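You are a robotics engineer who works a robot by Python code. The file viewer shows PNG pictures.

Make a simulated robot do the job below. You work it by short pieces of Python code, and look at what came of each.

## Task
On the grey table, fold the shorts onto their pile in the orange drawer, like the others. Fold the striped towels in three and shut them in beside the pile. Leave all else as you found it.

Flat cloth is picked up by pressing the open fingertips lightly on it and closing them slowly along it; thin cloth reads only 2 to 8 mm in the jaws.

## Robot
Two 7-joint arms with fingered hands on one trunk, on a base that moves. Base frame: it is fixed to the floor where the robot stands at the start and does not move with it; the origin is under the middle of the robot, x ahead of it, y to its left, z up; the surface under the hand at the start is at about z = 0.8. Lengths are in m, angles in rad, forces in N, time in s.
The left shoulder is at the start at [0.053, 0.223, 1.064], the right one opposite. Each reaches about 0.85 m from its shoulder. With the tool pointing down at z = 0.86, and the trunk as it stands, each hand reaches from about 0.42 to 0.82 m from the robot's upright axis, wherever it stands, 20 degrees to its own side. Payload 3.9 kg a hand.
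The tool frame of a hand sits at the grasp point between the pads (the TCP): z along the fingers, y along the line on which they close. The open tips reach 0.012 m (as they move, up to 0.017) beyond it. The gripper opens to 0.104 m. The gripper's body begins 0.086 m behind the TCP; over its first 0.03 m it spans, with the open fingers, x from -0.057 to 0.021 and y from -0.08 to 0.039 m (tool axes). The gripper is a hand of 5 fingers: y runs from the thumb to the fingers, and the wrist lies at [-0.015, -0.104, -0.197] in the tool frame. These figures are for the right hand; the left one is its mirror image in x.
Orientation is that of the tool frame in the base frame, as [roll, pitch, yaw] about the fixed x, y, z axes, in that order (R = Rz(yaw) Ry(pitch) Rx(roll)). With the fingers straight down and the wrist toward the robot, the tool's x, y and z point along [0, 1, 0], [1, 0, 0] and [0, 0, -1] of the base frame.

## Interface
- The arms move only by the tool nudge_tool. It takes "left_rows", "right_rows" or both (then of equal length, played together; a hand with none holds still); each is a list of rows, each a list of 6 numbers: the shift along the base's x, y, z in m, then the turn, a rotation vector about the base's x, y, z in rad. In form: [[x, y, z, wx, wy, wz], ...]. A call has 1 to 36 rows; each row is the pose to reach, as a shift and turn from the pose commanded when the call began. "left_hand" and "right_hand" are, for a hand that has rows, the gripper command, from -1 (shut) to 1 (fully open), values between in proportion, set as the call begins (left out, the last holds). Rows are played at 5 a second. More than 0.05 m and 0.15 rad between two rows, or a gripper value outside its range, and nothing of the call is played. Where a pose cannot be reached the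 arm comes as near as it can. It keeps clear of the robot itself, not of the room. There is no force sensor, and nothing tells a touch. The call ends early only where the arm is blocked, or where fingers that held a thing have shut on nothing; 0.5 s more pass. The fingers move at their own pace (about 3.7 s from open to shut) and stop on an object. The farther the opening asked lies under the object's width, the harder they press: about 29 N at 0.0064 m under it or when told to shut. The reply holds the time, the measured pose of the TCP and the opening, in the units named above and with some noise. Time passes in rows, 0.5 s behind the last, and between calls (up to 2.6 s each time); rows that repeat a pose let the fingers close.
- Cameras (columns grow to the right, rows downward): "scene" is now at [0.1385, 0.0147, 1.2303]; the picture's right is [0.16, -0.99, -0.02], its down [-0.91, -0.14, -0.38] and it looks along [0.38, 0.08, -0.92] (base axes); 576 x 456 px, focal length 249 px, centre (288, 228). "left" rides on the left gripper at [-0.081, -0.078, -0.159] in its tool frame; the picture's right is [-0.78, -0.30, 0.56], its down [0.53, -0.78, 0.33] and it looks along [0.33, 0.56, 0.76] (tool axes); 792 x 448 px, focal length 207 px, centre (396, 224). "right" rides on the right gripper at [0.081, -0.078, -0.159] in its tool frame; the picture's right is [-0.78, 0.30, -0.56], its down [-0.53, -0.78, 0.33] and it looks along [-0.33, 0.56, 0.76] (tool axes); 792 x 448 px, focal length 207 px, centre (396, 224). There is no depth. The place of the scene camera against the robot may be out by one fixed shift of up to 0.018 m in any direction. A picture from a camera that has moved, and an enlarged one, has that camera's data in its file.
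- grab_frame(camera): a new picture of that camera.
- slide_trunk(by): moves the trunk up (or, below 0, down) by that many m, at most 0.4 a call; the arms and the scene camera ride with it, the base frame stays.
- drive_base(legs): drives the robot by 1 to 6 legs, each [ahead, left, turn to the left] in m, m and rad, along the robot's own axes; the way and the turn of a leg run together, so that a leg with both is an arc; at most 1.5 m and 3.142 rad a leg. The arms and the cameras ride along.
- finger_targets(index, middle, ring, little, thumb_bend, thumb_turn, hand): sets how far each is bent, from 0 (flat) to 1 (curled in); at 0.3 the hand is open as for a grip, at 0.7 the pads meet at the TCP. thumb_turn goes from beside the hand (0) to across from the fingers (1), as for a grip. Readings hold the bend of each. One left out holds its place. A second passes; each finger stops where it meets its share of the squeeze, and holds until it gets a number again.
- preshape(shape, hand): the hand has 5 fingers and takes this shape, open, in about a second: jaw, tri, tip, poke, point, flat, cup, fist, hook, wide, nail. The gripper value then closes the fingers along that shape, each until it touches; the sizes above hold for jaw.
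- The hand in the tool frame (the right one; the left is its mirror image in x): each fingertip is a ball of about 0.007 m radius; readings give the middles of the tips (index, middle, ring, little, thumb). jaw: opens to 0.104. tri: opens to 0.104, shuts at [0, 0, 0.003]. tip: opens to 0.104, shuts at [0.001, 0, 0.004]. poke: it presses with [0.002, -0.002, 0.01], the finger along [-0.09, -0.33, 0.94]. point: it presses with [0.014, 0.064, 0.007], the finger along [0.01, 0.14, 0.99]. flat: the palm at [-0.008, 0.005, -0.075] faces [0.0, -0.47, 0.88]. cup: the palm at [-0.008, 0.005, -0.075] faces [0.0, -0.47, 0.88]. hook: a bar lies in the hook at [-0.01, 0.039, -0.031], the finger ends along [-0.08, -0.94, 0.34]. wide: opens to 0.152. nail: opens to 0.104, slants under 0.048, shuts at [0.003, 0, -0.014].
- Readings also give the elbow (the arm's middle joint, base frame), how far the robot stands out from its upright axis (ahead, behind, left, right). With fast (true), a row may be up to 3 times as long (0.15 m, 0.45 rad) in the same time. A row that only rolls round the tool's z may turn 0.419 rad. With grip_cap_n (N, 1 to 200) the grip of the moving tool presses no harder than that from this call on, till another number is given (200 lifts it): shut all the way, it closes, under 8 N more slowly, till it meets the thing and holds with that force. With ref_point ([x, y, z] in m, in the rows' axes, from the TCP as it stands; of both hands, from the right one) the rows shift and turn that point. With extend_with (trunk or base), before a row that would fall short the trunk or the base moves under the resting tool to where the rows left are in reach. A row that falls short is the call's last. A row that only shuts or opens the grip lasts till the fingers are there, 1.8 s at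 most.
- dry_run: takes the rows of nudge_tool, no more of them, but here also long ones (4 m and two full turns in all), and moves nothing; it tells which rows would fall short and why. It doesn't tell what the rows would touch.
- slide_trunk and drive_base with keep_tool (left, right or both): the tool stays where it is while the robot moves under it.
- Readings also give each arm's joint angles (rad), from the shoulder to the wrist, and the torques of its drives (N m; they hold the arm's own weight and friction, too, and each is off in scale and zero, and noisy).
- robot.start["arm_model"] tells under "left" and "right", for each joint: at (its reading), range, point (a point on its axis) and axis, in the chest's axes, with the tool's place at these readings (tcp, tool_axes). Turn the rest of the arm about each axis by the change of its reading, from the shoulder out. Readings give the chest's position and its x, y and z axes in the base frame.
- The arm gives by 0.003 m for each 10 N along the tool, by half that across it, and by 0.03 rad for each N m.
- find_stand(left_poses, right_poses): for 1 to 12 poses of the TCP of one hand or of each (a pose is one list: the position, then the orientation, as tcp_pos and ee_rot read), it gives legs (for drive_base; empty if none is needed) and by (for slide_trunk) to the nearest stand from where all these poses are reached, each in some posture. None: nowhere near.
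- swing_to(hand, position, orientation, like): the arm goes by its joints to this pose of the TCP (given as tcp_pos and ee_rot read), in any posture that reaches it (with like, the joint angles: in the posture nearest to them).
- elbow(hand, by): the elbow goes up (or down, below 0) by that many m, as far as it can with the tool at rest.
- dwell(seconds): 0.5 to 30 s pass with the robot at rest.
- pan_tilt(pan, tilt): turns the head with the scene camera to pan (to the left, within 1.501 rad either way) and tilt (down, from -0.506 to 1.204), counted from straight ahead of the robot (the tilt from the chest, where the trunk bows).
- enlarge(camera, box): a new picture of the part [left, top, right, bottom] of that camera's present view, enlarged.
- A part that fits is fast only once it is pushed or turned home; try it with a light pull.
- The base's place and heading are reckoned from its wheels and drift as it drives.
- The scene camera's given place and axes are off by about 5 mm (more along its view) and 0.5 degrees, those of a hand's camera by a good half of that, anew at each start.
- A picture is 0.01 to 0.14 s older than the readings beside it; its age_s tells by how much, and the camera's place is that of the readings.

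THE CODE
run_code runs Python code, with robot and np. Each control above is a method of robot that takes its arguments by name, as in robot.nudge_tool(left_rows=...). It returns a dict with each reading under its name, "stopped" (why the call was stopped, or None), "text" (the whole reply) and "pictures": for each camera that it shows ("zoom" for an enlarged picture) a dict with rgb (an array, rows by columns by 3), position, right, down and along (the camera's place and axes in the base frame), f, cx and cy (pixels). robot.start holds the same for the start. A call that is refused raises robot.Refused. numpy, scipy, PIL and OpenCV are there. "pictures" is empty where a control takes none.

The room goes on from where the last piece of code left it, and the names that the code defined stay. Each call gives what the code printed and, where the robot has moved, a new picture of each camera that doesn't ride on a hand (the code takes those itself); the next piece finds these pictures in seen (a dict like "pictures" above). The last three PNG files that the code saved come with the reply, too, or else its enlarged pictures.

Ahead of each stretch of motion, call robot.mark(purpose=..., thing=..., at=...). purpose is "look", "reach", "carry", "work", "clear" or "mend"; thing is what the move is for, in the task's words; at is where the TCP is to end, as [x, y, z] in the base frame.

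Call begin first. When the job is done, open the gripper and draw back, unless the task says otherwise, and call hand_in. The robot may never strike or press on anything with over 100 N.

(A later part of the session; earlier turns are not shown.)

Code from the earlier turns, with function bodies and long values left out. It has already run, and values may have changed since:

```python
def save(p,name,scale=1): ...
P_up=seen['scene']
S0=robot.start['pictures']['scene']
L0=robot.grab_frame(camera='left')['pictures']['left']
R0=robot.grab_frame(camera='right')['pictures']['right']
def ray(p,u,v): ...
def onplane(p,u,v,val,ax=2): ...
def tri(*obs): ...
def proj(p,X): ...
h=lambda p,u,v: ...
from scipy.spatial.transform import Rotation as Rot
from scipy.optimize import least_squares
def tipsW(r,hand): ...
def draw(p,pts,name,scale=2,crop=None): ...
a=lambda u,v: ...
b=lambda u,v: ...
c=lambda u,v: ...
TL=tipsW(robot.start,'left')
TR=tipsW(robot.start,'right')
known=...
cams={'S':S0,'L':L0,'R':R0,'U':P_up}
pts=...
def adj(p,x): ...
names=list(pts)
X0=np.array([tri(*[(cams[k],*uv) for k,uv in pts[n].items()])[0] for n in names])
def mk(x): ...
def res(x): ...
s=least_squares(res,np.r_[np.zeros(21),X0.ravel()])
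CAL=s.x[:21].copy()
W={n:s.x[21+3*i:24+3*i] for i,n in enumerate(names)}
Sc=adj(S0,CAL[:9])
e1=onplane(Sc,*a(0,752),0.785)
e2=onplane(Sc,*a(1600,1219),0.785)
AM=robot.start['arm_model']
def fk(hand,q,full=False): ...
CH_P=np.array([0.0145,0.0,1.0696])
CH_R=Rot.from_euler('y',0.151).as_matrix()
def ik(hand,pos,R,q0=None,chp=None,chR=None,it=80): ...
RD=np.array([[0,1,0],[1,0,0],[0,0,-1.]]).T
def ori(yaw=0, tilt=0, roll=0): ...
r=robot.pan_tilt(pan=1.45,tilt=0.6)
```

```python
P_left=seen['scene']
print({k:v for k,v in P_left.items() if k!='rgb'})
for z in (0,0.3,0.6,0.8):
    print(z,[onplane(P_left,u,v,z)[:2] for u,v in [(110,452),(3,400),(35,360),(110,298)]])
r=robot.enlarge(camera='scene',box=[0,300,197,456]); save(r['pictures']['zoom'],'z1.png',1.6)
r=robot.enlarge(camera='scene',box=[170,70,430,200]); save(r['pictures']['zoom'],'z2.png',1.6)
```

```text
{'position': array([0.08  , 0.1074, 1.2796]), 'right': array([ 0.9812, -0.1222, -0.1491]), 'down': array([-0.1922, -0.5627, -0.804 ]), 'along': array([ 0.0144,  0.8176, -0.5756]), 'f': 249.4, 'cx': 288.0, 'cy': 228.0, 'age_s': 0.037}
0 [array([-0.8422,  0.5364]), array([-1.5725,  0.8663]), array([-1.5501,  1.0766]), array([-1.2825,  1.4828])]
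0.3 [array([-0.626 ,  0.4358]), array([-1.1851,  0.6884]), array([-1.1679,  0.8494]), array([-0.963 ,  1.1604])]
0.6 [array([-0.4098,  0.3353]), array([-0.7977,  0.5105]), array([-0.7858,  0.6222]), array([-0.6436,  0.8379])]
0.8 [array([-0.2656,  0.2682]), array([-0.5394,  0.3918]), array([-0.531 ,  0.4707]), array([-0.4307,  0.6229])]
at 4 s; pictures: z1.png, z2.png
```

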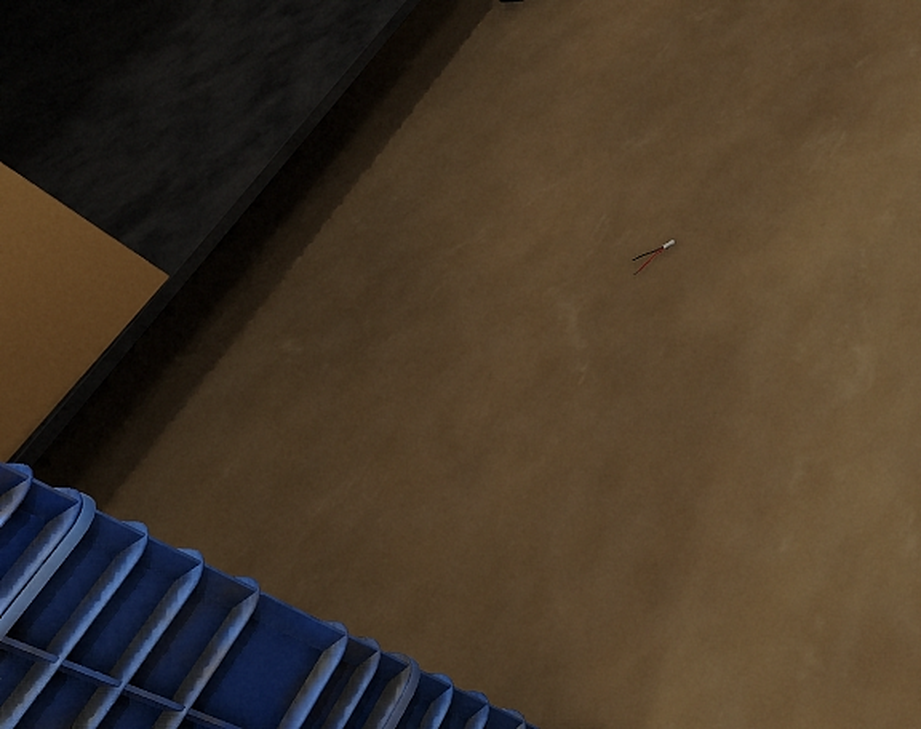

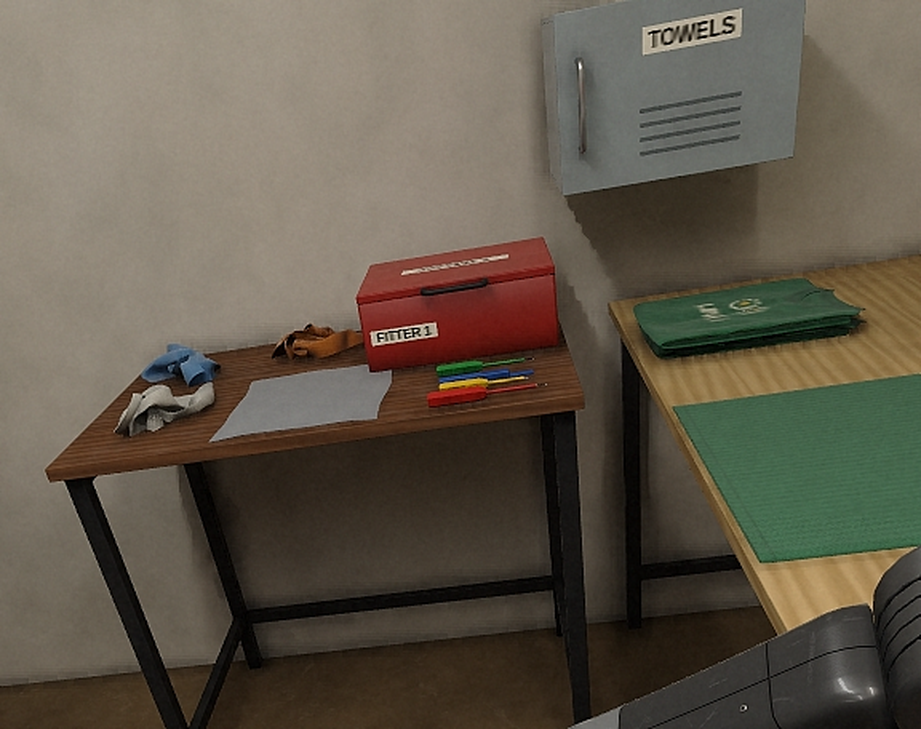

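```python
ZC1=robot.enlarge(camera='scene',box=[0,360,121,456])['pictures']['zoom']; save(ZC1,'z1.png',1.6)
robot.mark(purpose="look",thing="crates behind the robot",at=[0.5617,0.005,0.8909])
r=robot.pan_tilt(pan=1.5,tilt=1.15)
P_left2=robot.grab_frame(camera='scene')['pictures']['scene']
save(P_left2,'s.png',2)
print({k:v for k,v in P_left2.items() if k!='rgb'})
```

```text
{'position': array([0.0647, 0.0702, 1.2322]), 'right': array([ 0.986 , -0.0726, -0.1499]), 'down': array([-0.1266, -0.9112, -0.3921]), 'along': array([-0.1081,  0.4056, -0.9076]), 'f': 249.4, 'cx': 288.0, 'cy': 228.0, 'age_s': 0.035}
at 5 s; pictures: scene, z1.png, s.png
```

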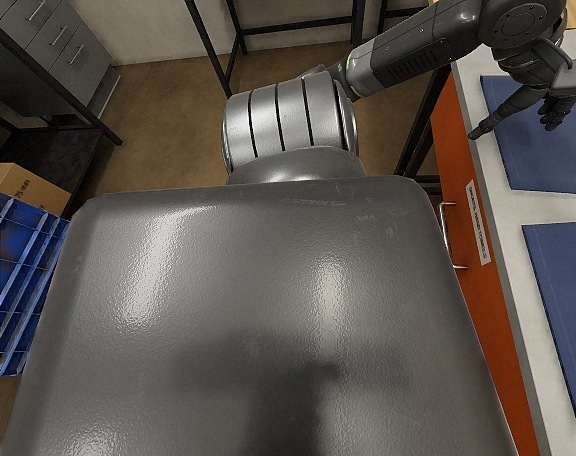

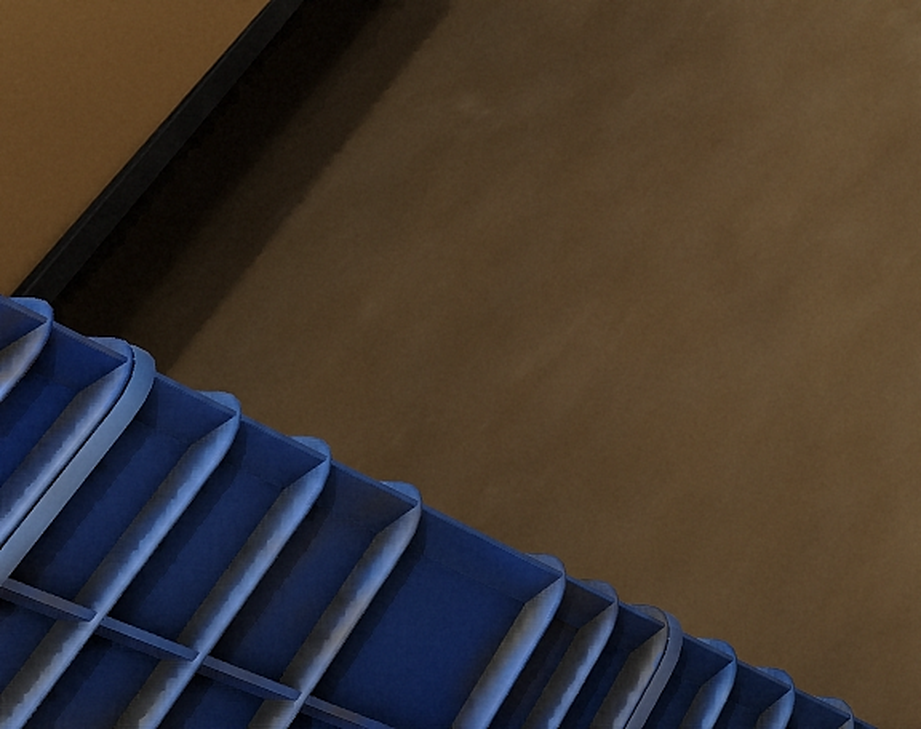

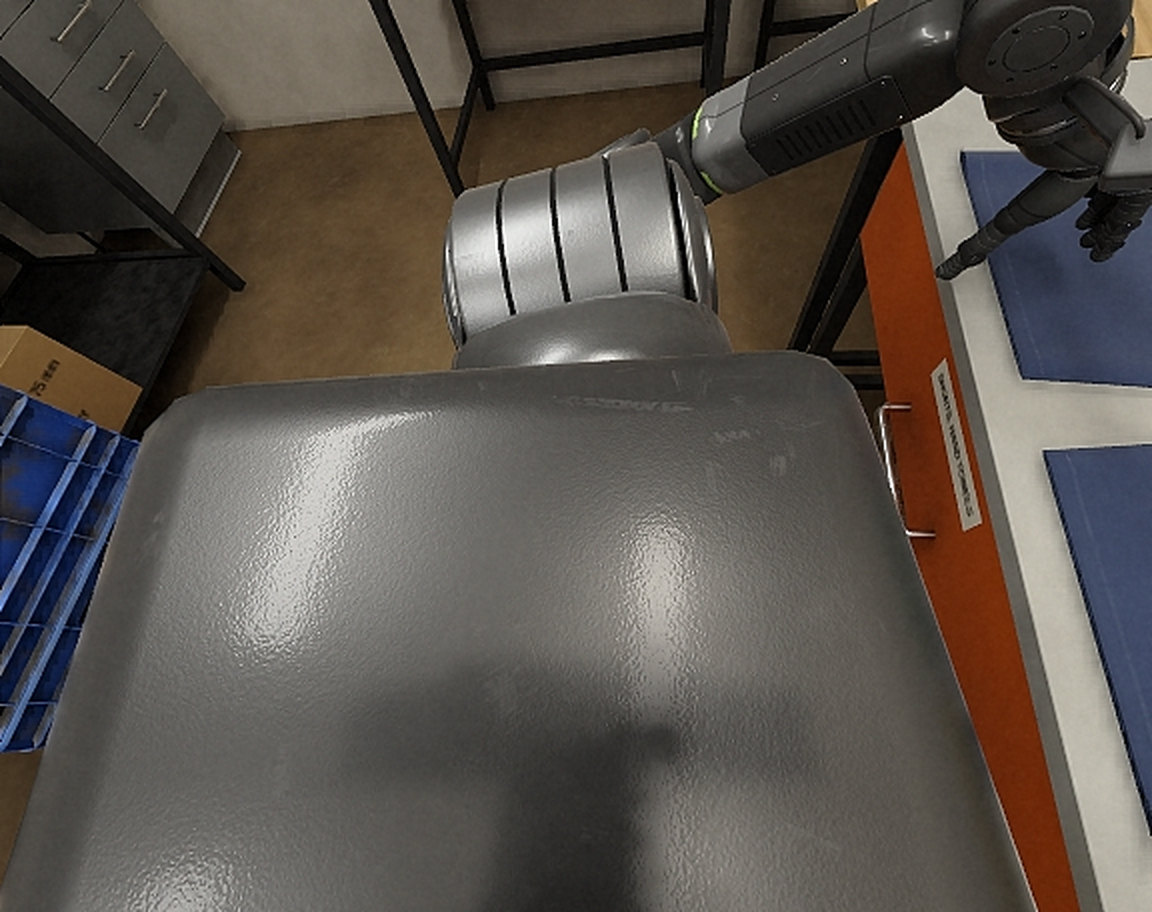

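```python
ZC2=robot.enlarge(camera='scene',box=[0,185,121,281])['pictures']['zoom']; save(ZC2,'z1.png',1.6)
ZC3=robot.enlarge(camera='scene',box=[0,290,121,386])['pictures']['zoom']; save(ZC3,'z2.png',1.6)
```

```text
at 5 s; pictures: z1.png, z2.png
```

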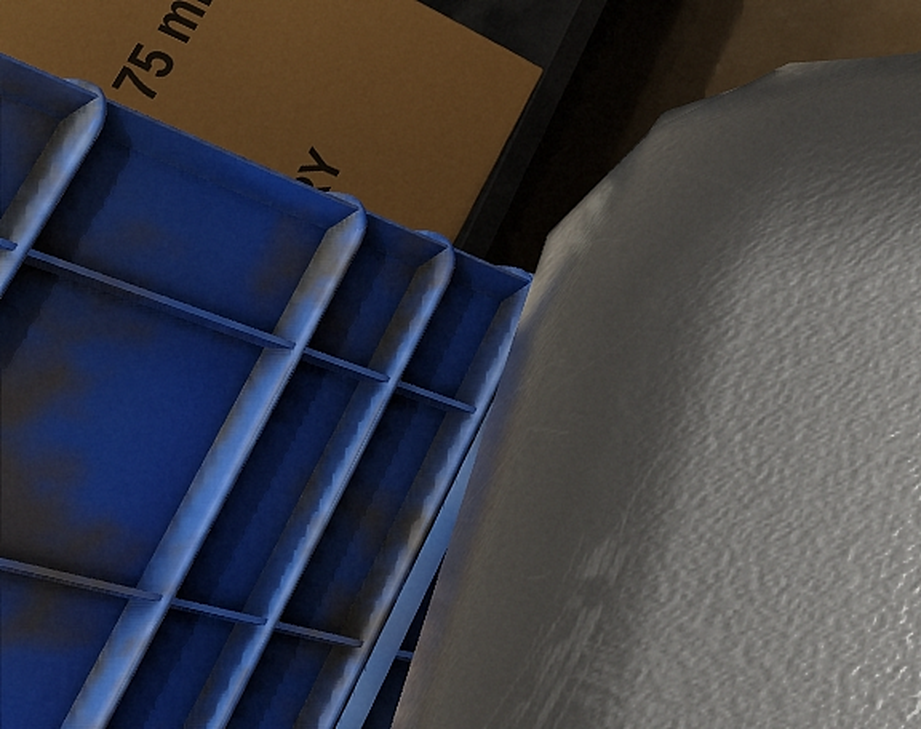

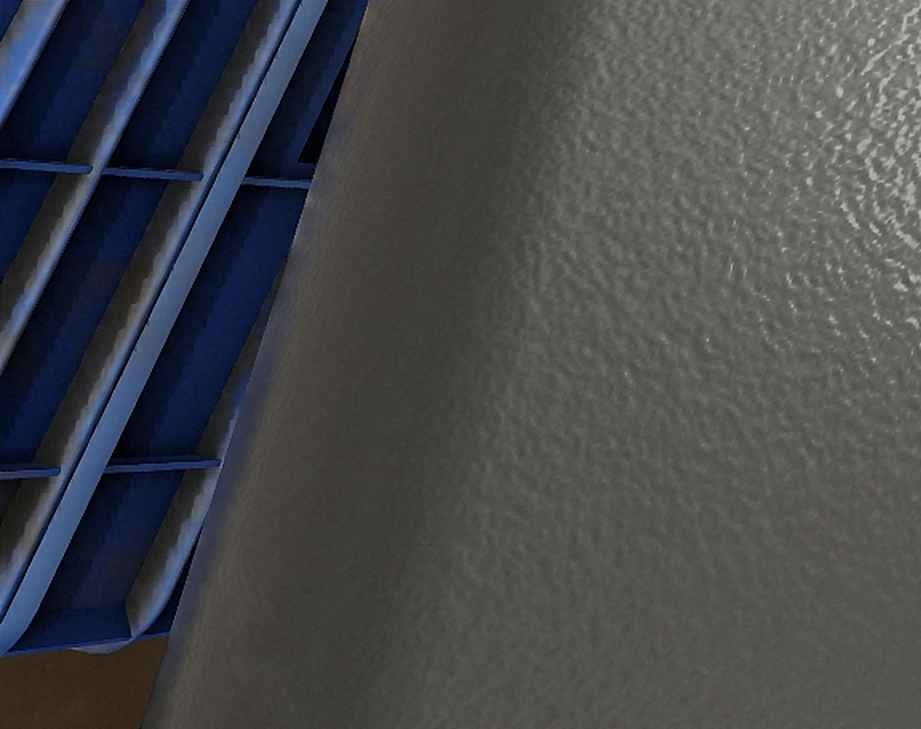

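```python
TH0=-0.165
EU=np.array([np.cos(TH0),np.sin(TH0),0]);EV=np.array([-np.sin(TH0),np.cos(TH0),0]);O=0.326*EU+0.314*EV
toT=lambda X:np.array([(X-O)@EU,(X-O)@EV,X[2]])
k=lambda Z,u,v:(Z,u/1.6,v/1.6)
for o1,o2 in [((50,315),(452,250)),((128,358),(530,280)),((615,600),(452,250)),((666,625),(530,280)),((563,575),(362,213)),((418,502),(100,100))]:
    X,e=tri(k(ZC1,*o1),k(ZC2,*o2));print(o1,o2,X,toT(X),e)
for z in (0.4,0.45,0.6,0.62,0.8):
    A=onplane(*k(ZC2,530,280),z);B=onplane(*k(ZC3,0,630),z);print(z,toT(A),toT(B),np.linalg.norm(A-B))
```

```text
(50, 315) (452, 250) [-0.8824  0.5496  0.5219] [-1.2867  0.0832  0.5219] [0.0005, 0.0005]
(128, 358) (530, 280) [-0.8229  0.5214  0.5286] [-1.2234  0.0652  0.5286] [0.0005, 0.0005]
(615, 600) (452, 250) [-0.0521  0.1489  1.1364] [-0.4018 -0.1757  1.1364] [0.0177, 0.0177]
(666, 625) (530, 280) [-0.052   0.1491  1.131 ] [-0.4018 -0.1755  1.131 ] [0.0176, 0.0176]
(563, 575) (362, 213) [-0.051   0.1483  1.143 ] [-0.4007 -0.1761  1.143 ] [0.0177, 0.0177]
(418, 502) (100, 100) [-0.0494  0.1475  1.1582] [-0.399  -0.1766  1.1582] [0.0177, 0.0177]
0.4 [-1.3977  0.1196  0.4   ] [-1.3944 -0.4558  0.4   ] 0.5754574043740925
0.45 [-1.3302  0.0984  0.45  ] [-1.3271 -0.4425  0.45  ] 0.5408829388385187
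0.6 [-1.1276  0.0346  0.6   ] [-1.1251 -0.4025  0.6   ] 0.43715954223179687
0.62 [-1.1006  0.0261  0.62  ] [-1.0981 -0.3972  0.62  ] 0.4233297560175673
0.8 [-0.8575 -0.0504  0.8   ] [-0.8557 -0.3493  0.8   ] 0.29886168008950104
at 5 s; pictures: none, as the robot has not moved
```

```python
def st():
    return robot.grab_frame(camera='scene')
r=st();print(r.keys())
LAST=robot.start
def pose(hand,r=None):
    r=r or LAST
    return np.array(r[hand+'_tcp_pos']),Rot.from_euler('xyz',r[hand+'_ee_rot']).as_matrix()
def row(p0,R0,p,R): return list(map(float,np.r_[np.array(p)-p0,Rot.from_matrix(R@R0.T).as_rotvec()]))
p0,R0_=pose('right')
for th2 in (1.22,0.8):
  for y in (0.015,-0.15):
    rows=[row(p0,R0_,[0.47,y,0.69],ori(0,1.22)),row(p0,R0_,[0.55,y,0.672],ori(0,1.22))]+[row(p0,R0_,[x,y,0.672],ori(0,1.22+(th2-1.22)*(0.55-x)/0.35)) for x in (0.45,0.35,0.3,0.27,0.24,0.21,0.18)]
    d=robot.dry_run(right_rows=rows);print(th2,y,d['text'])
```

```text
dict_keys(['stopped', 'text', 'taken', 'pictures'])
1.22 0.015 every row is in reach
right fingertips at the last pose, as now bent (base frame): [[0.202, 0.02, 0.727], [0.203, 0.003, 0.727], [0.199, -0.014, 0.729], [0.181, -0.029, 0.733], [0.161, 0.014, 0.617]]
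1.22 -0.15 every row is in reach
right fingertips at the last pose, as now bent (base frame): [[0.202, -0.145, 0.727], [0.203, -0.162, 0.727], [0.199, -0.179, 0.729], [0.181, -0.194, 0.733], [0.161, -0.151, 0.617]]
0.8 0.015 right hand would fall short: row 7, 8, 9 (row 7: the arm would meet the robot's body; short by 0.024 m and 0.035 rad; the last pose is in reach with the trunk moved by 0.1 m; with extend_with the robot looks for a place from which the rows are in reach)
right fingertips at the last pose, as now bent (base frame): [[0.222, 0.02, 0.712], [0.224, 0.003, 0.712], [0.221, -0.014, 0.715], [0.206, -0.029, 0.727], [0.138, 0.014, 0.63]]
0.8 -0.15 every row is in reach
right fingertips at the last pose, as now bent (base frame): [[0.222, -0.145, 0.712], [0.224, -0.162, 0.712], [0.221, -0.179, 0.715], [0.206, -0.194, 0.727], [0.138, -0.151, 0.63]]
at 5 s; pictures: scene
```

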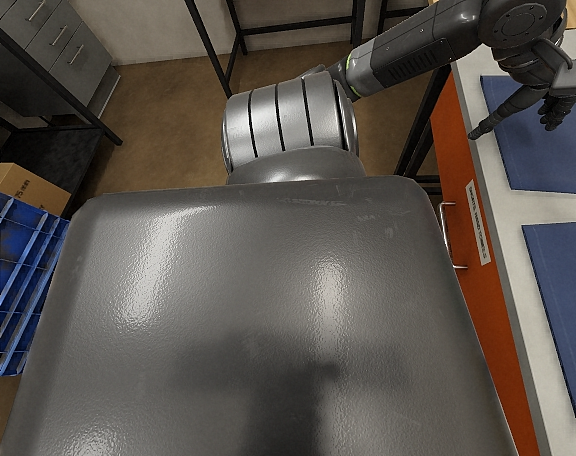

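```python
def upd(r):
    global LAST
    LAST=r
    if r.get('stopped'): print('STOPPED:',r['stopped'])
    return r
def base(r=None):
    return np.array((r or LAST)['robot x, y, heading'])
def leg_to(xy,hd):
    b=base();th=hd-b[2]
    d=Rot.from_euler('z',-b[2]).as_matrix()[:2,:2]@(np.array(xy[:2])-b[:2])
    V=np.eye(2) if abs(th)<1e-5 else np.array([[np.sin(th),-(1-np.cos(th))],[1-np.cos(th),np.sin(th)]])/th
    a=np.linalg.solve(V,d);return [float(a[0]),float(a[1]),float(th)]
fromT=lambda u,v,z:O+u*EU+v*EV+np.array([0,0,z])
robot.mark(purpose="reach",thing="orange drawer",at=list(map(float,fromT(0.0,0.0,0.89))))
upd(robot.pan_tilt(pan=0.0,tilt=0.55))
lg=leg_to(fromT(-0.56,0,0),TH0);print(lg)
r=upd(robot.drive_base(legs=[lg]));print(r['text'])
S1=robot.grab_frame(camera='scene')['pictures']['scene'];save(S1,'s.png',2)
```

```text
[-0.20725933189358517, 0.33149577019274, -0.168]
time: 9.5
left_tcp_pos: [0.2998, 0.6342, 0.8542]
left_ee_rot: [-3.138, 0.0, 1.395]
left_grip_width: 0.1037
left_shape: jaw
left_bend: [0.3, 0.3, 0.3, 0.3, 0.3, 0.97]
left_fingertips: [[-0.0056, 0.0586, 0.0031], [0.0103, 0.0584, 0.0039], [0.0285, 0.059, 0.0004], [0.0425, 0.0575, -0.0189], [-0.0001, -0.0593, 0.0024]]
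left_joint angles: [0.22, 0.96, 0.264, 2.264, 0.937, -1.613, 0.421]
left_joint torques: [6.14, 9.27, 5.54, 2.49, -0.38, 0.74, 0.01]
left_elbow: [-0.005, 0.814, 0.883]
right_tcp_pos: [0.3792, 0.2463, 0.89]
right_ee_rot: [-3.14, 0.0, 1.393]
right_grip_width: 0.1037
right_shape: jaw
right_bend: [0.3, 0.3, 0.3, 0.3, 0.3, 0.97]
right_fingertips: [[0.0062, 0.0582, 0.0027], [-0.0108, 0.0589, 0.0036], [-0.0283, 0.0596, 0.0003], [-0.0436, 0.057, -0.0184], [0.0005, -0.059, 0.0023]]
right_joint angles: [1.503, 0.26, -1.218, 1.658, 0.747, -1.674, 1.197]
right_joint torques: [16.77, -0.47, 6.15, 0.95, -0.83, 0.16, 0.06]
right_elbow: [0.136, -0.007, 1.001]
trunk travel left (down, up): [-0.187, 0.204]
robot x, y, heading: [-0.1734, 0.345, -0.174]
stands out: [0.64, 0.42, 0.57, 0.36]
chest position: [-0.16, 0.3401, 1.0696]
chest axes: [[0.9731, -0.1736, -0.1512], [0.1756, 0.9845, -0.0005], [0.1489, -0.0261, 0.9885]]
head pan, tilt: [0.002, 0.55]
at 9 s; pictures: scene, s.png
```

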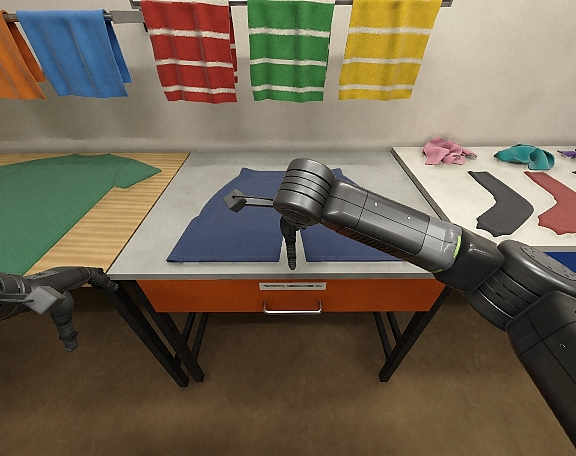

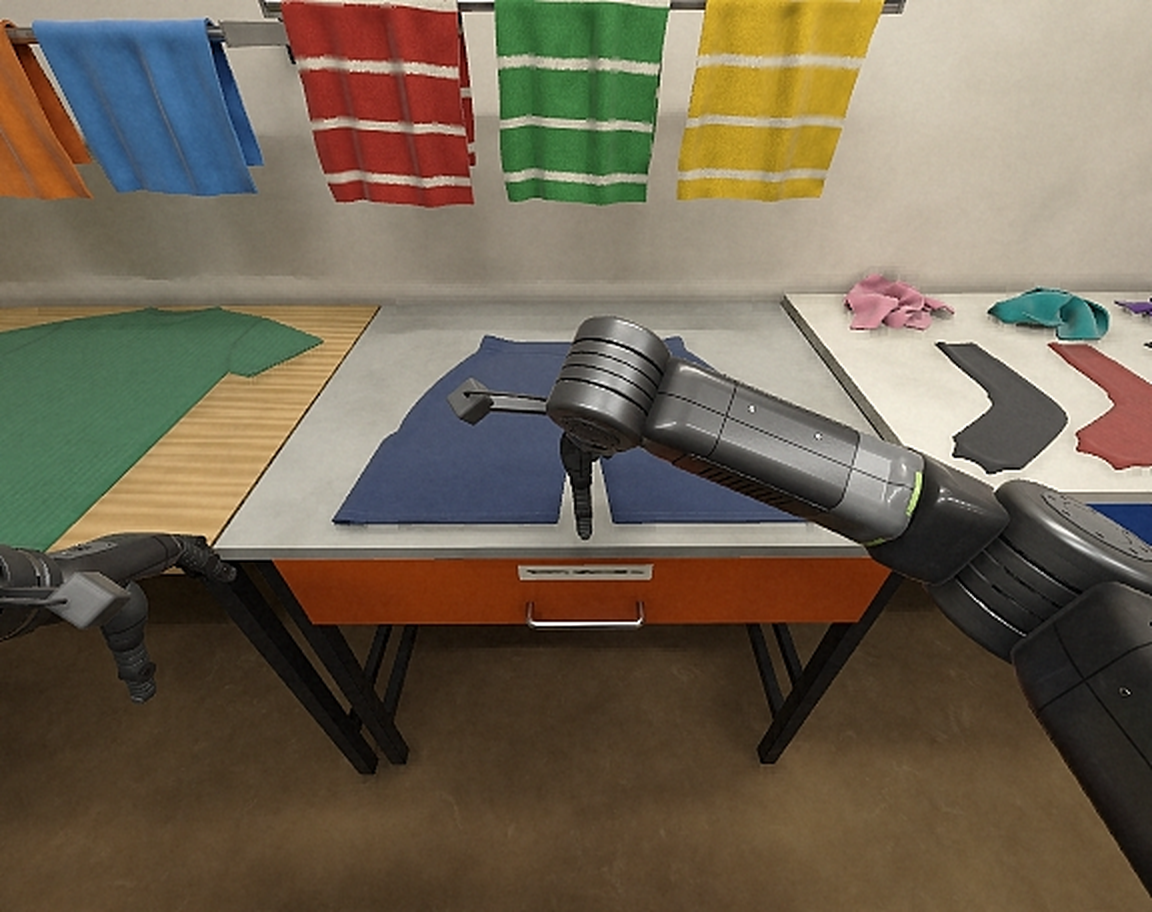

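```python
def cal(p,hd=None):
    hd=base()[2] if hd is None else hd
    x=CAL[:9].copy();x[6:9]=Rot.from_euler('z',hd).as_matrix()@x[6:9]
    return adj(p,x)
S1c=cal(S1);Uc=cal(P_up,0)
for n,o1,o2 in [('yBL',(661,575),(678,199)),('yBR',(852,591),(821,197)),('gBL',(485,557),(509,201)),('gBR',(626,573),(646,202)),('rBL',(338,541),(334,201)),('rBR',(454,555),(474,204)),('railR',(904,407),(903,12)),('waistL',(460,687),(484,335)),('BL',(401,625),(381,306)),('rbackR',(462,520),(476,165))]:
    X,e=tri(h(Uc,*o1),h(S1c,*o2));print(n,toT(X),e)
for n,o in dict(FL=(216,549),Fm=(585,548),Fr=(860,547),hemL=(332,522),inL=(558,522),inR=(612,522),BL=(381,306),BR=(783,304)).items(): print(n,toT(onplane(S1c,o[0]/2,o[1]/2,0.797)))
Zh=cal(robot.enlarge(camera='scene',box=[240,255,340,334])['pictures']['zoom']);save(Zh,'z1.png',1.6)
def onU(p,u,v,U):
    o,d=ray(p,u,v);return o+d*(U-(o-O)@EU)/(d@EU)
for n,o in dict(dTL=(272,560),dBL=(312,624),dBR=(857,622)).items(): print(n,toT(onU(S1c,o[0]/2,o[1]/2,0.004)))
```

```text
yBL [ 0.454  -0.1608  1.0771] [0.0021, 0.0021]
yBR [ 0.453  -0.3783  1.0804] [0.0036, 0.0036]
gBL [0.467  0.0996 1.0722] [0.0017, 0.0017]
gBR [ 0.4626 -0.1131  1.0713] [0.0022, 0.0022]
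rBL [0.4669 0.3708 1.0737] [0.002, 0.002]
rBR [0.4727 0.1558 1.0674] [0.0024, 0.0024]
railR [ 0.4429 -0.4115  1.2904] [0.0017, 0.0017]
waistL [0.4882 0.1705 0.8361] [0.0027, 0.0027]
BL [0.6577 0.418  0.8222] [0.0039, 0.0039]
rbackR [0.4885 0.1481 1.1183] [0.0023, 0.0023]
FL [0.0064 0.4334 0.797 ]
Fm [ 0.0029 -0.0111  0.797 ]
Fr [ 0.0006 -0.3424  0.797 ]
hemL [0.0485 0.3093 0.797 ]
inL [0.0451 0.0222 0.797 ]
inR [ 0.0443 -0.0463  0.797 ]
BL [0.7069 0.4365 0.797 ]
BR [ 0.7044 -0.4795  0.797 ]
dTL [0.004  0.3725 0.7781]
dBL [0.004  0.3731 0.634 ]
dBR [ 0.004  -0.4028  0.6251]
at 9 s; pictures: z1.png
```

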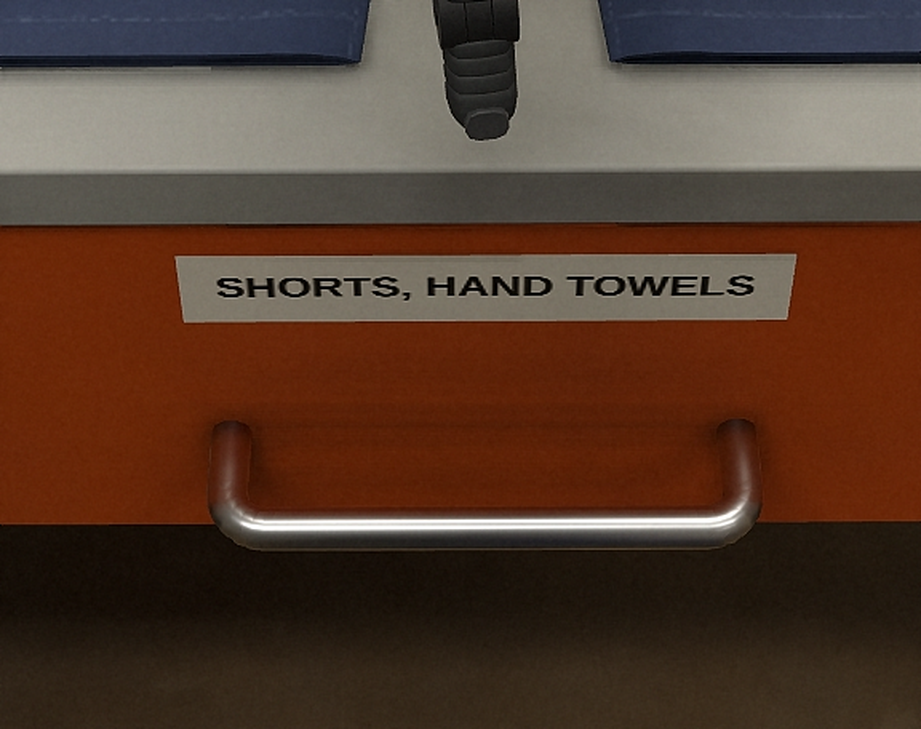

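```python
def setframe(Onew,th):
    global O,EU,EV,TH
    TH=th;O=np.array([Onew[0],Onew[1],0]);EU=np.array([np.cos(th),np.sin(th),0]);EV=np.array([-np.sin(th),np.cos(th),0])
setframe(fromT(0.003,-0.012,0),-0.1725)
rl=onU(*k(Zh,232,436),0.002);rr=onU(*k(Zh,738,434),0.002);print(toT(rl),toT(rr))
bar=onplane(*k(Zh,485,531),(rl[2]+rr[2])/2);print(toT(bar))
print('bar dia',np.linalg.norm(bar-Zh['position'])*38/1.6/Zh['f'])
from scipy.spatial.transform import Slerp
from scipy.interpolate import PchipInterpolator
CMD={}
def oriT(yaw=0,tilt=0,roll=0): return Rot.from_euler('z',TH).as_matrix()@ori(yaw,tilt,roll)
def cur(hand):
    return CMD[hand] if hand in CMD else pose(hand)
def dense(hand,wps,N=400,smooth=True):
    p0,R0=cur(hand);P=np.array([p0]+[w[0] for w in wps]);Rs=Rot.from_matrix([R0]+[w[1] for w in wps])
    d=np.maximum(np.linalg.norm(np.diff(P,axis=0),axis=1),(Rs[1:]*Rs[:-1].inv()).magnitude()/3.2)+1e-5
    return P,Rs,d
def plan(W,step=0.04,n=None,smooth=True):
    # W: {hand:[(pos,R),...]} same number of waypoints for both hands
    D={h_:dense(h_,w) for h_,w in W.items()}
    d=np.max([v[2] for v in D.values()],axis=0);s=np.r_[0,np.cumsum(d)]
    n=n or max(1,int(np.ceil(s[-1]/step)))
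    while True:
        t=np.linspace(0,s[-1],n+1);t[-1]=s[-1];out={};ok=True
        for h_,(P,Rs,_) in D.items():
            pp=PchipInterpolator(s,P)(t) if smooth else np.array([np.interp(t,s,P[:,i]) for i in range(3)]).T
            rr=Slerp(s,Rs)(t)
            if np.linalg.norm(np.diff(pp,axis=0),axis=1).max()>0.048 or (rr[1:]*rr[:-1].inv()).magnitude().max()>0.145: ok=False
            out[h_]=[(pp[i],rr[i].as_matrix()) for i in range(1,n+1)]
        if ok:return out
        n+=1
def torows(path): return {h_+'_rows':[row(*cur(h_),p,R) for p,R in w] for h_,w in path.items()}
def dry(path):
    kw=torows(path)
    n=len(next(iter(kw.values())))
    if n>36:
        idx=np.round(np.linspace(0,n-1,36)).astype(int);kw={a_:[v[i] for i in idx] for a_,v in kw.items()}
    t=robot.dry_run(**kw)['text'];return '\n'.join(l for l in t.split('\n') if 'fingertips at' not in l)
def play(path,grip=None,check=True,**kw):
    if check:
        t=dry(path)
        if 'every row is in reach' not in t: print(t);raise RuntimeError('not in reach')
    n=len(next(iter(path.values())))
    for i in range(0,n,36):
        sub={h_:w[i:i+36] for h_,w in path.items()}
        g={h_+'_hand':float(v) for h_,v in (grip or {}).items()}
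        r=upd(robot.nudge_tool(**torows(sub),**g,**kw))
        if r.get('stopped'):
            for h_ in sub: CMD.pop(h_,None)
            return r
        for h_,w in sub.items(): CMD[h_]=w[-1]
    return r
def show(*hands):
    for h_ in hands or ('left','right'):
        p,R=pose(h_);c=cur(h_)
        print(h_,'T',toT(p),'err',(p-c[0]).round(4),'rot',Rot.from_matrix(R@c[1].T).as_rotvec().round(3),'w',LAST[h_+'_grip_width'],'tq',LAST[h_+'_joint torques'])
gw=lambda w:float(np.clip(2*w/0.104-1,-1,1))
def pic(c,name=None,scale=2):
    p=robot.grab_frame(camera=c)['pictures'][c]
    p=cal(p) if c=='scene' else adj(p,CAL[9:15] if c=='left' else CAL[15:21])
    if name: save(p,name,scale)
    return p
RH=oriT(0,1.25)
path=plan({'right':[(fromT(-0.07,0.005,0.86),oriT(0,0.3)),(fromT(-0.12,0.012,0.75),oriT(0,0.9)),(fromT(-0.095,0.015,0.69),RH)]})
print(len(path['right']),dry(path))
```

```text
[0.002  0.0744 0.6748] [ 0.002  -0.0756  0.675 ]
[-0.0294 -0.0001  0.6749]
bar dia 0.01147997910715577
10 every row is in reach
at 9 s; pictures: scene
```

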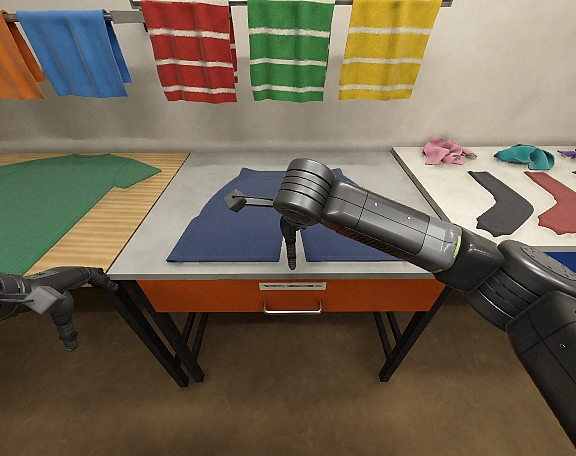

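```python
robot.mark(purpose="reach",thing="orange drawer handle",at=list(map(float,fromT(-0.028,0.015,0.675))))
play(path,{'right':gw(0.05)});show('right');print(LAST['right_fingertips'],LAST['right_joint angles'])
R1=pic('right');draw(R1,[rl,rr,bar],'a.png')
```

```text
right T [-0.0964  0.0149  0.6916] err [-0.0014  0.0002  0.0016] rot [-0.004 -0.003 -0.001] w 0.0499 tq [10.14, -1.13, 3.91, 3.63, -1.04, -0.44, 0.05]
[[0.0059, 0.0324, 0.0044], [-0.0106, 0.0326, 0.0026], [-0.0271, 0.0317, -0.0004], [-0.0431, 0.034, -0.0122], [-0.0003, -0.0326, 0.0029]] [0.841, 0.182, -1.944, 1.435, -1.168, -1.801, 2.004]
at 13 s; pictures: scene, a.png
```

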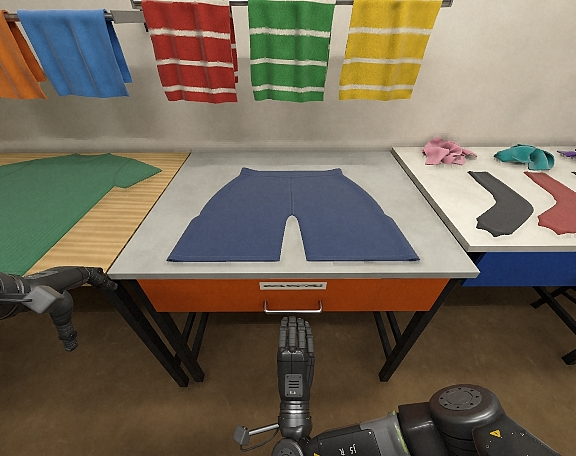

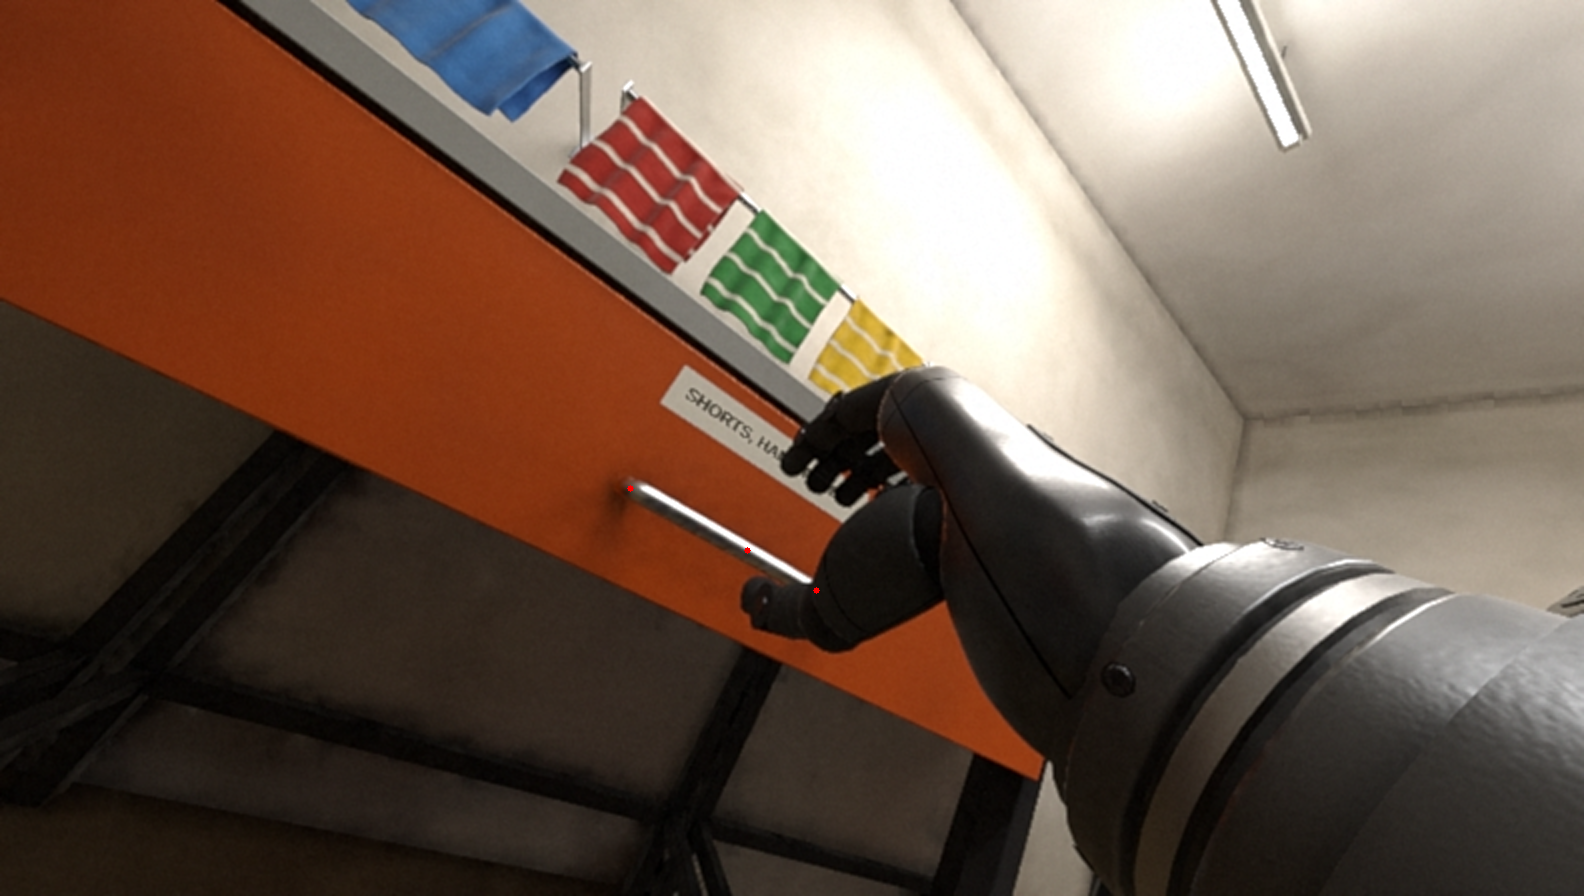

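```python
S2=pic('scene')
Zs=cal(robot.enlarge(camera='scene',box=[150,120,430,320])['pictures']['zoom'])
Zt=cal(robot.enlarge(camera='scene',box=[130,0,460,150])['pictures']['zoom'])
play(plan({'right':[(fromT(-0.023,0.015,0.673),RH)]},step=0.025))
def hold(hands,n=1): return {h_:[cur(h_)]*n for h_ in hands}
play(hold(['right'],3),{'right':-1},check=False);show('right');print(LAST['right_fingertips'])
pic('right','a.png')
```

```text
right T [-0.0232  0.0152  0.6734] err [-0.0002  0.0002  0.0004] rot [-0.011 -0.002 -0.002] w 0.0 tq [10.09, -2.51, 3.53, 3.48, -1.18, -1.04, 0.21]
[[0.0058, 0.0023, 0.0044], [-0.0127, 0.0036, 0.0025], [-0.0268, 0.0055, -0.0007], [-0.0429, 0.0059, -0.0125], [-0.0002, -0.0092, 0.0026]]
at 17 s; pictures: scene, a.png
```

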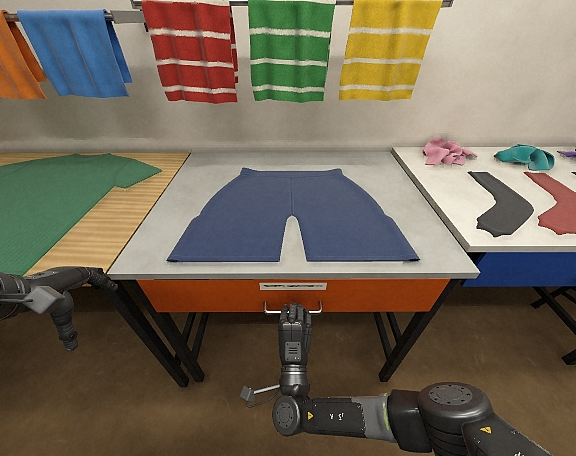

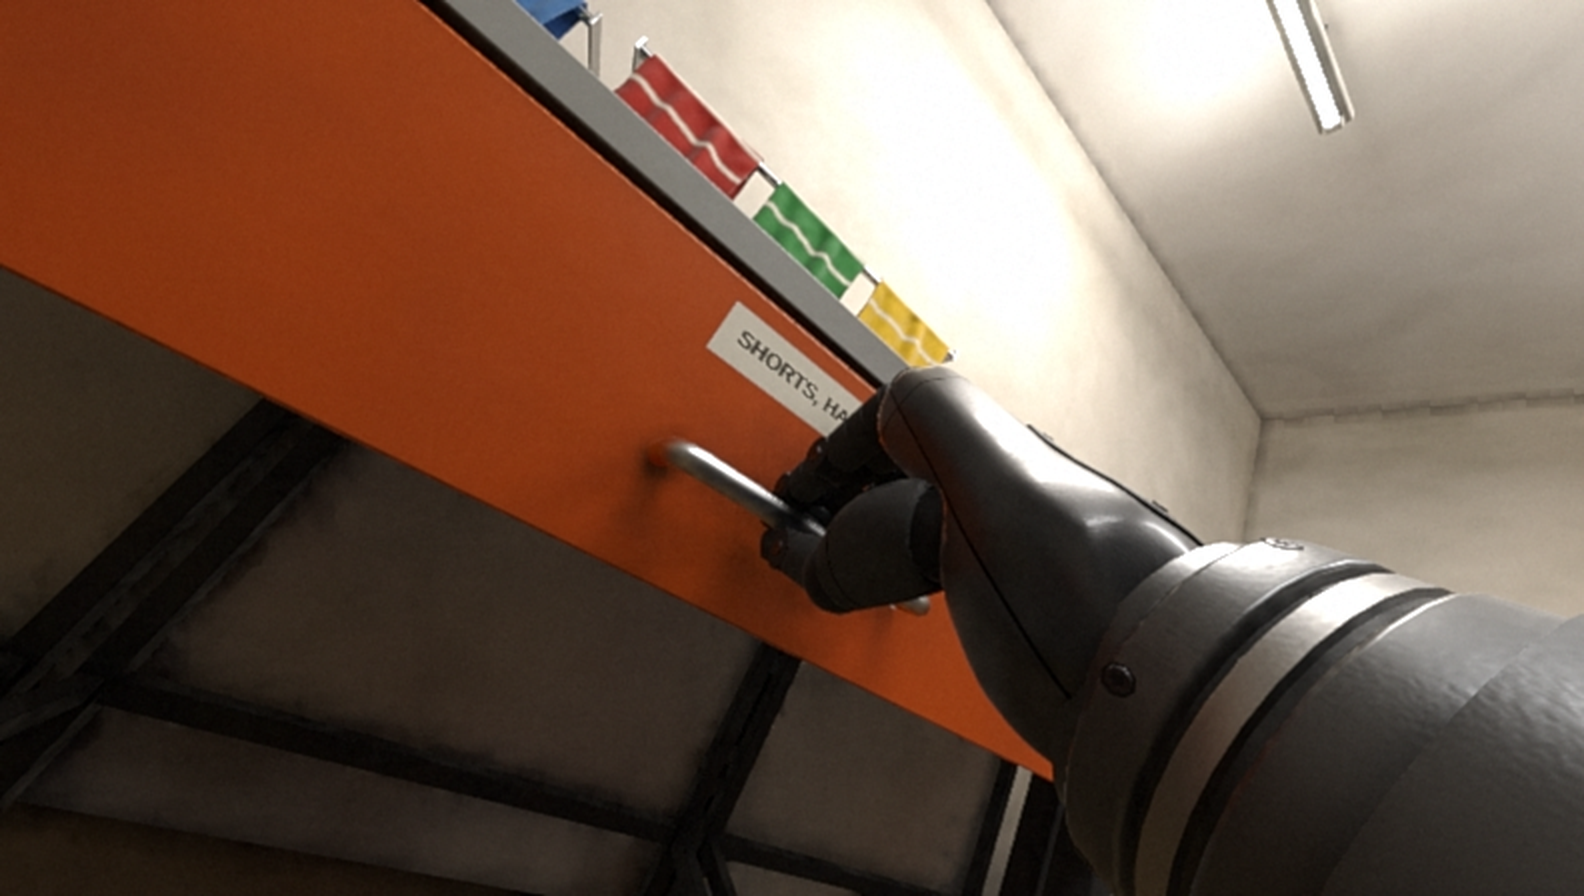

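```python
robot.mark(purpose="work",thing="orange drawer",at=list(map(float,fromT(-0.243,0.015,0.673))))
play(plan({'right':[(fromT(-0.243,0.015,0.673),RH)]},step=0.018));show('right');print(LAST['right_fingertips'])
S3=pic('scene','s.png')
```

```text
right T [-0.2448  0.0146  0.674 ] err [-0.0018 -0.      0.001 ] rot [-0.012 -0.004 -0.003] w 0.0 tq [2.81, -3.97, 0.79, 6.11, -1.76, -0.09, 0.5]
[[0.0061, 0.0018, 0.0044], [-0.0115, 0.002, 0.0011], [-0.0281, 0.0037, 0.0001], [-0.0429, 0.0059, -0.0125], [-0.0002, -0.0092, 0.0026]]
at 20 s; pictures: scene, s.png
```

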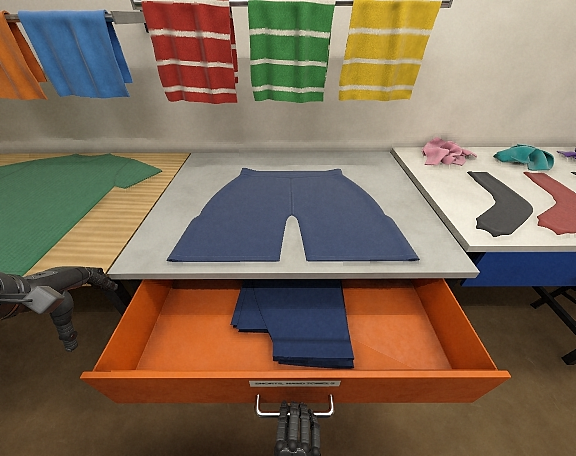

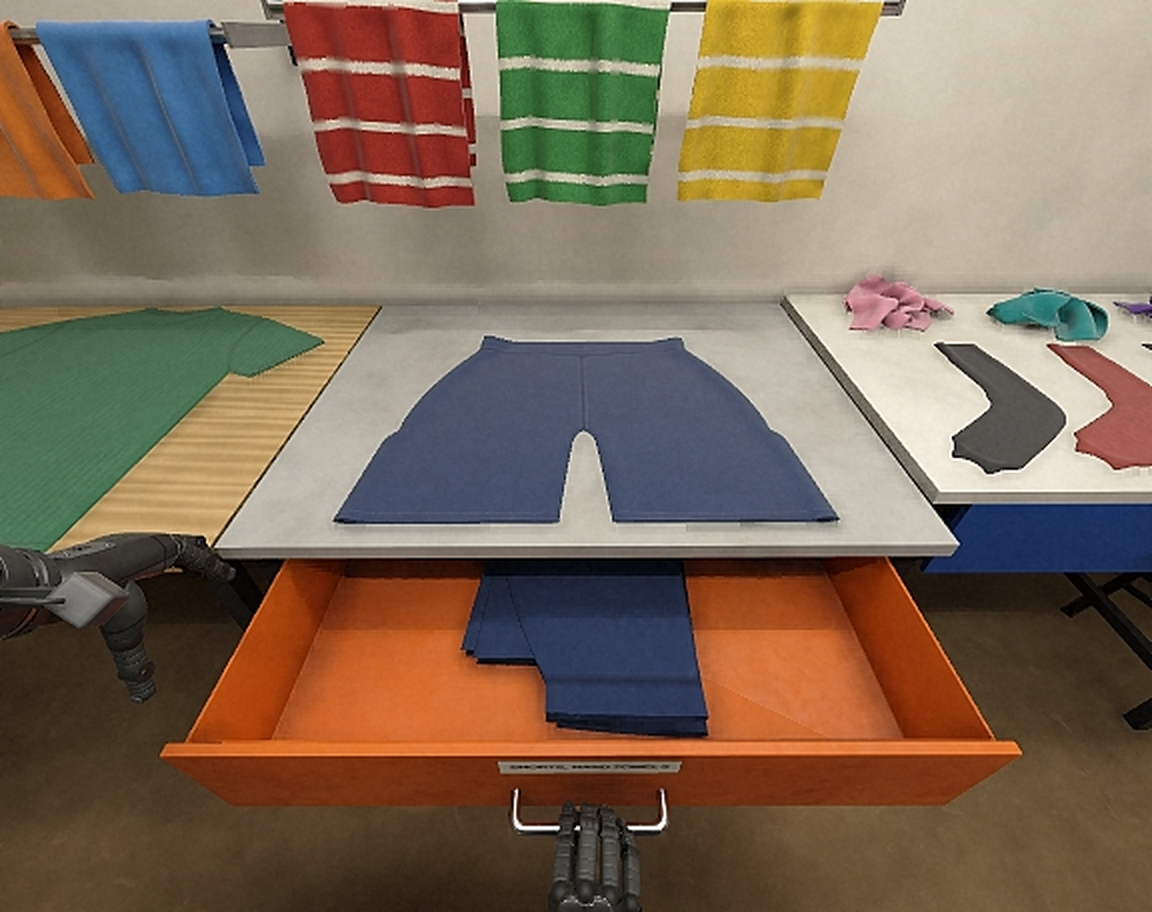

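```python
for z in (0.63,0.64):
  for n,o in dict(backL=(343,577),backR=(826,576),frontL=(271,740),frontR=(904,738),p1=(547,722),p2=(707,718),p3=(461,649),p4=(541,663)).items(): print(z,n,toT(onplane(S3,o[0]/2,o[1]/2,z)))
for n,o in dict(fTL=(160,756),fTR=(1021,755),fBL=(234,806),fBR=(946,803)).items(): print(n,toT(onU(S3,o[0]/2,o[1]/2,-0.22)))
Zp=cal(robot.enlarge(camera='scene',box=[220,270,370,380])['pictures']['zoom']);save(Zp,'z1.png',2)
pic('left','a.png')
```

```text
0.63 backL [0.0795 0.373  0.63  ]
0.63 backR [ 0.0793 -0.3739  0.63  ]
0.63 frontL [-0.1537  0.3759  0.63  ]
0.63 frontR [-0.1533 -0.3774  0.63  ]
0.63 p1 [-0.1342  0.0486  0.63  ]
0.63 p2 [-0.13   -0.1475  0.63  ]
0.63 p3 [-0.0393  0.1699  0.63  ]
0.63 p4 [-0.0594  0.0597  0.63  ]
0.64 backL [0.0722 0.3674 0.64  ]
0.64 backR [ 0.072  -0.3679  0.64  ]
0.64 frontL [-0.1574  0.3702  0.64  ]
0.64 frontR [-0.157  -0.3713  0.64  ]
0.64 p1 [-0.1381  0.048   0.64  ]
0.64 p2 [-0.134  -0.1449  0.64  ]
0.64 p3 [-0.0447  0.1675  0.64  ]
0.64 p4 [-0.0645  0.059   0.64  ]
fTL [-0.22    0.3877  0.7746]
fTR [-0.22   -0.3897  0.7717]
fBL [-0.22    0.3855  0.6296]
fBR [-0.22   -0.3878  0.6335]
at 20 s; pictures: z1.png, a.png
```

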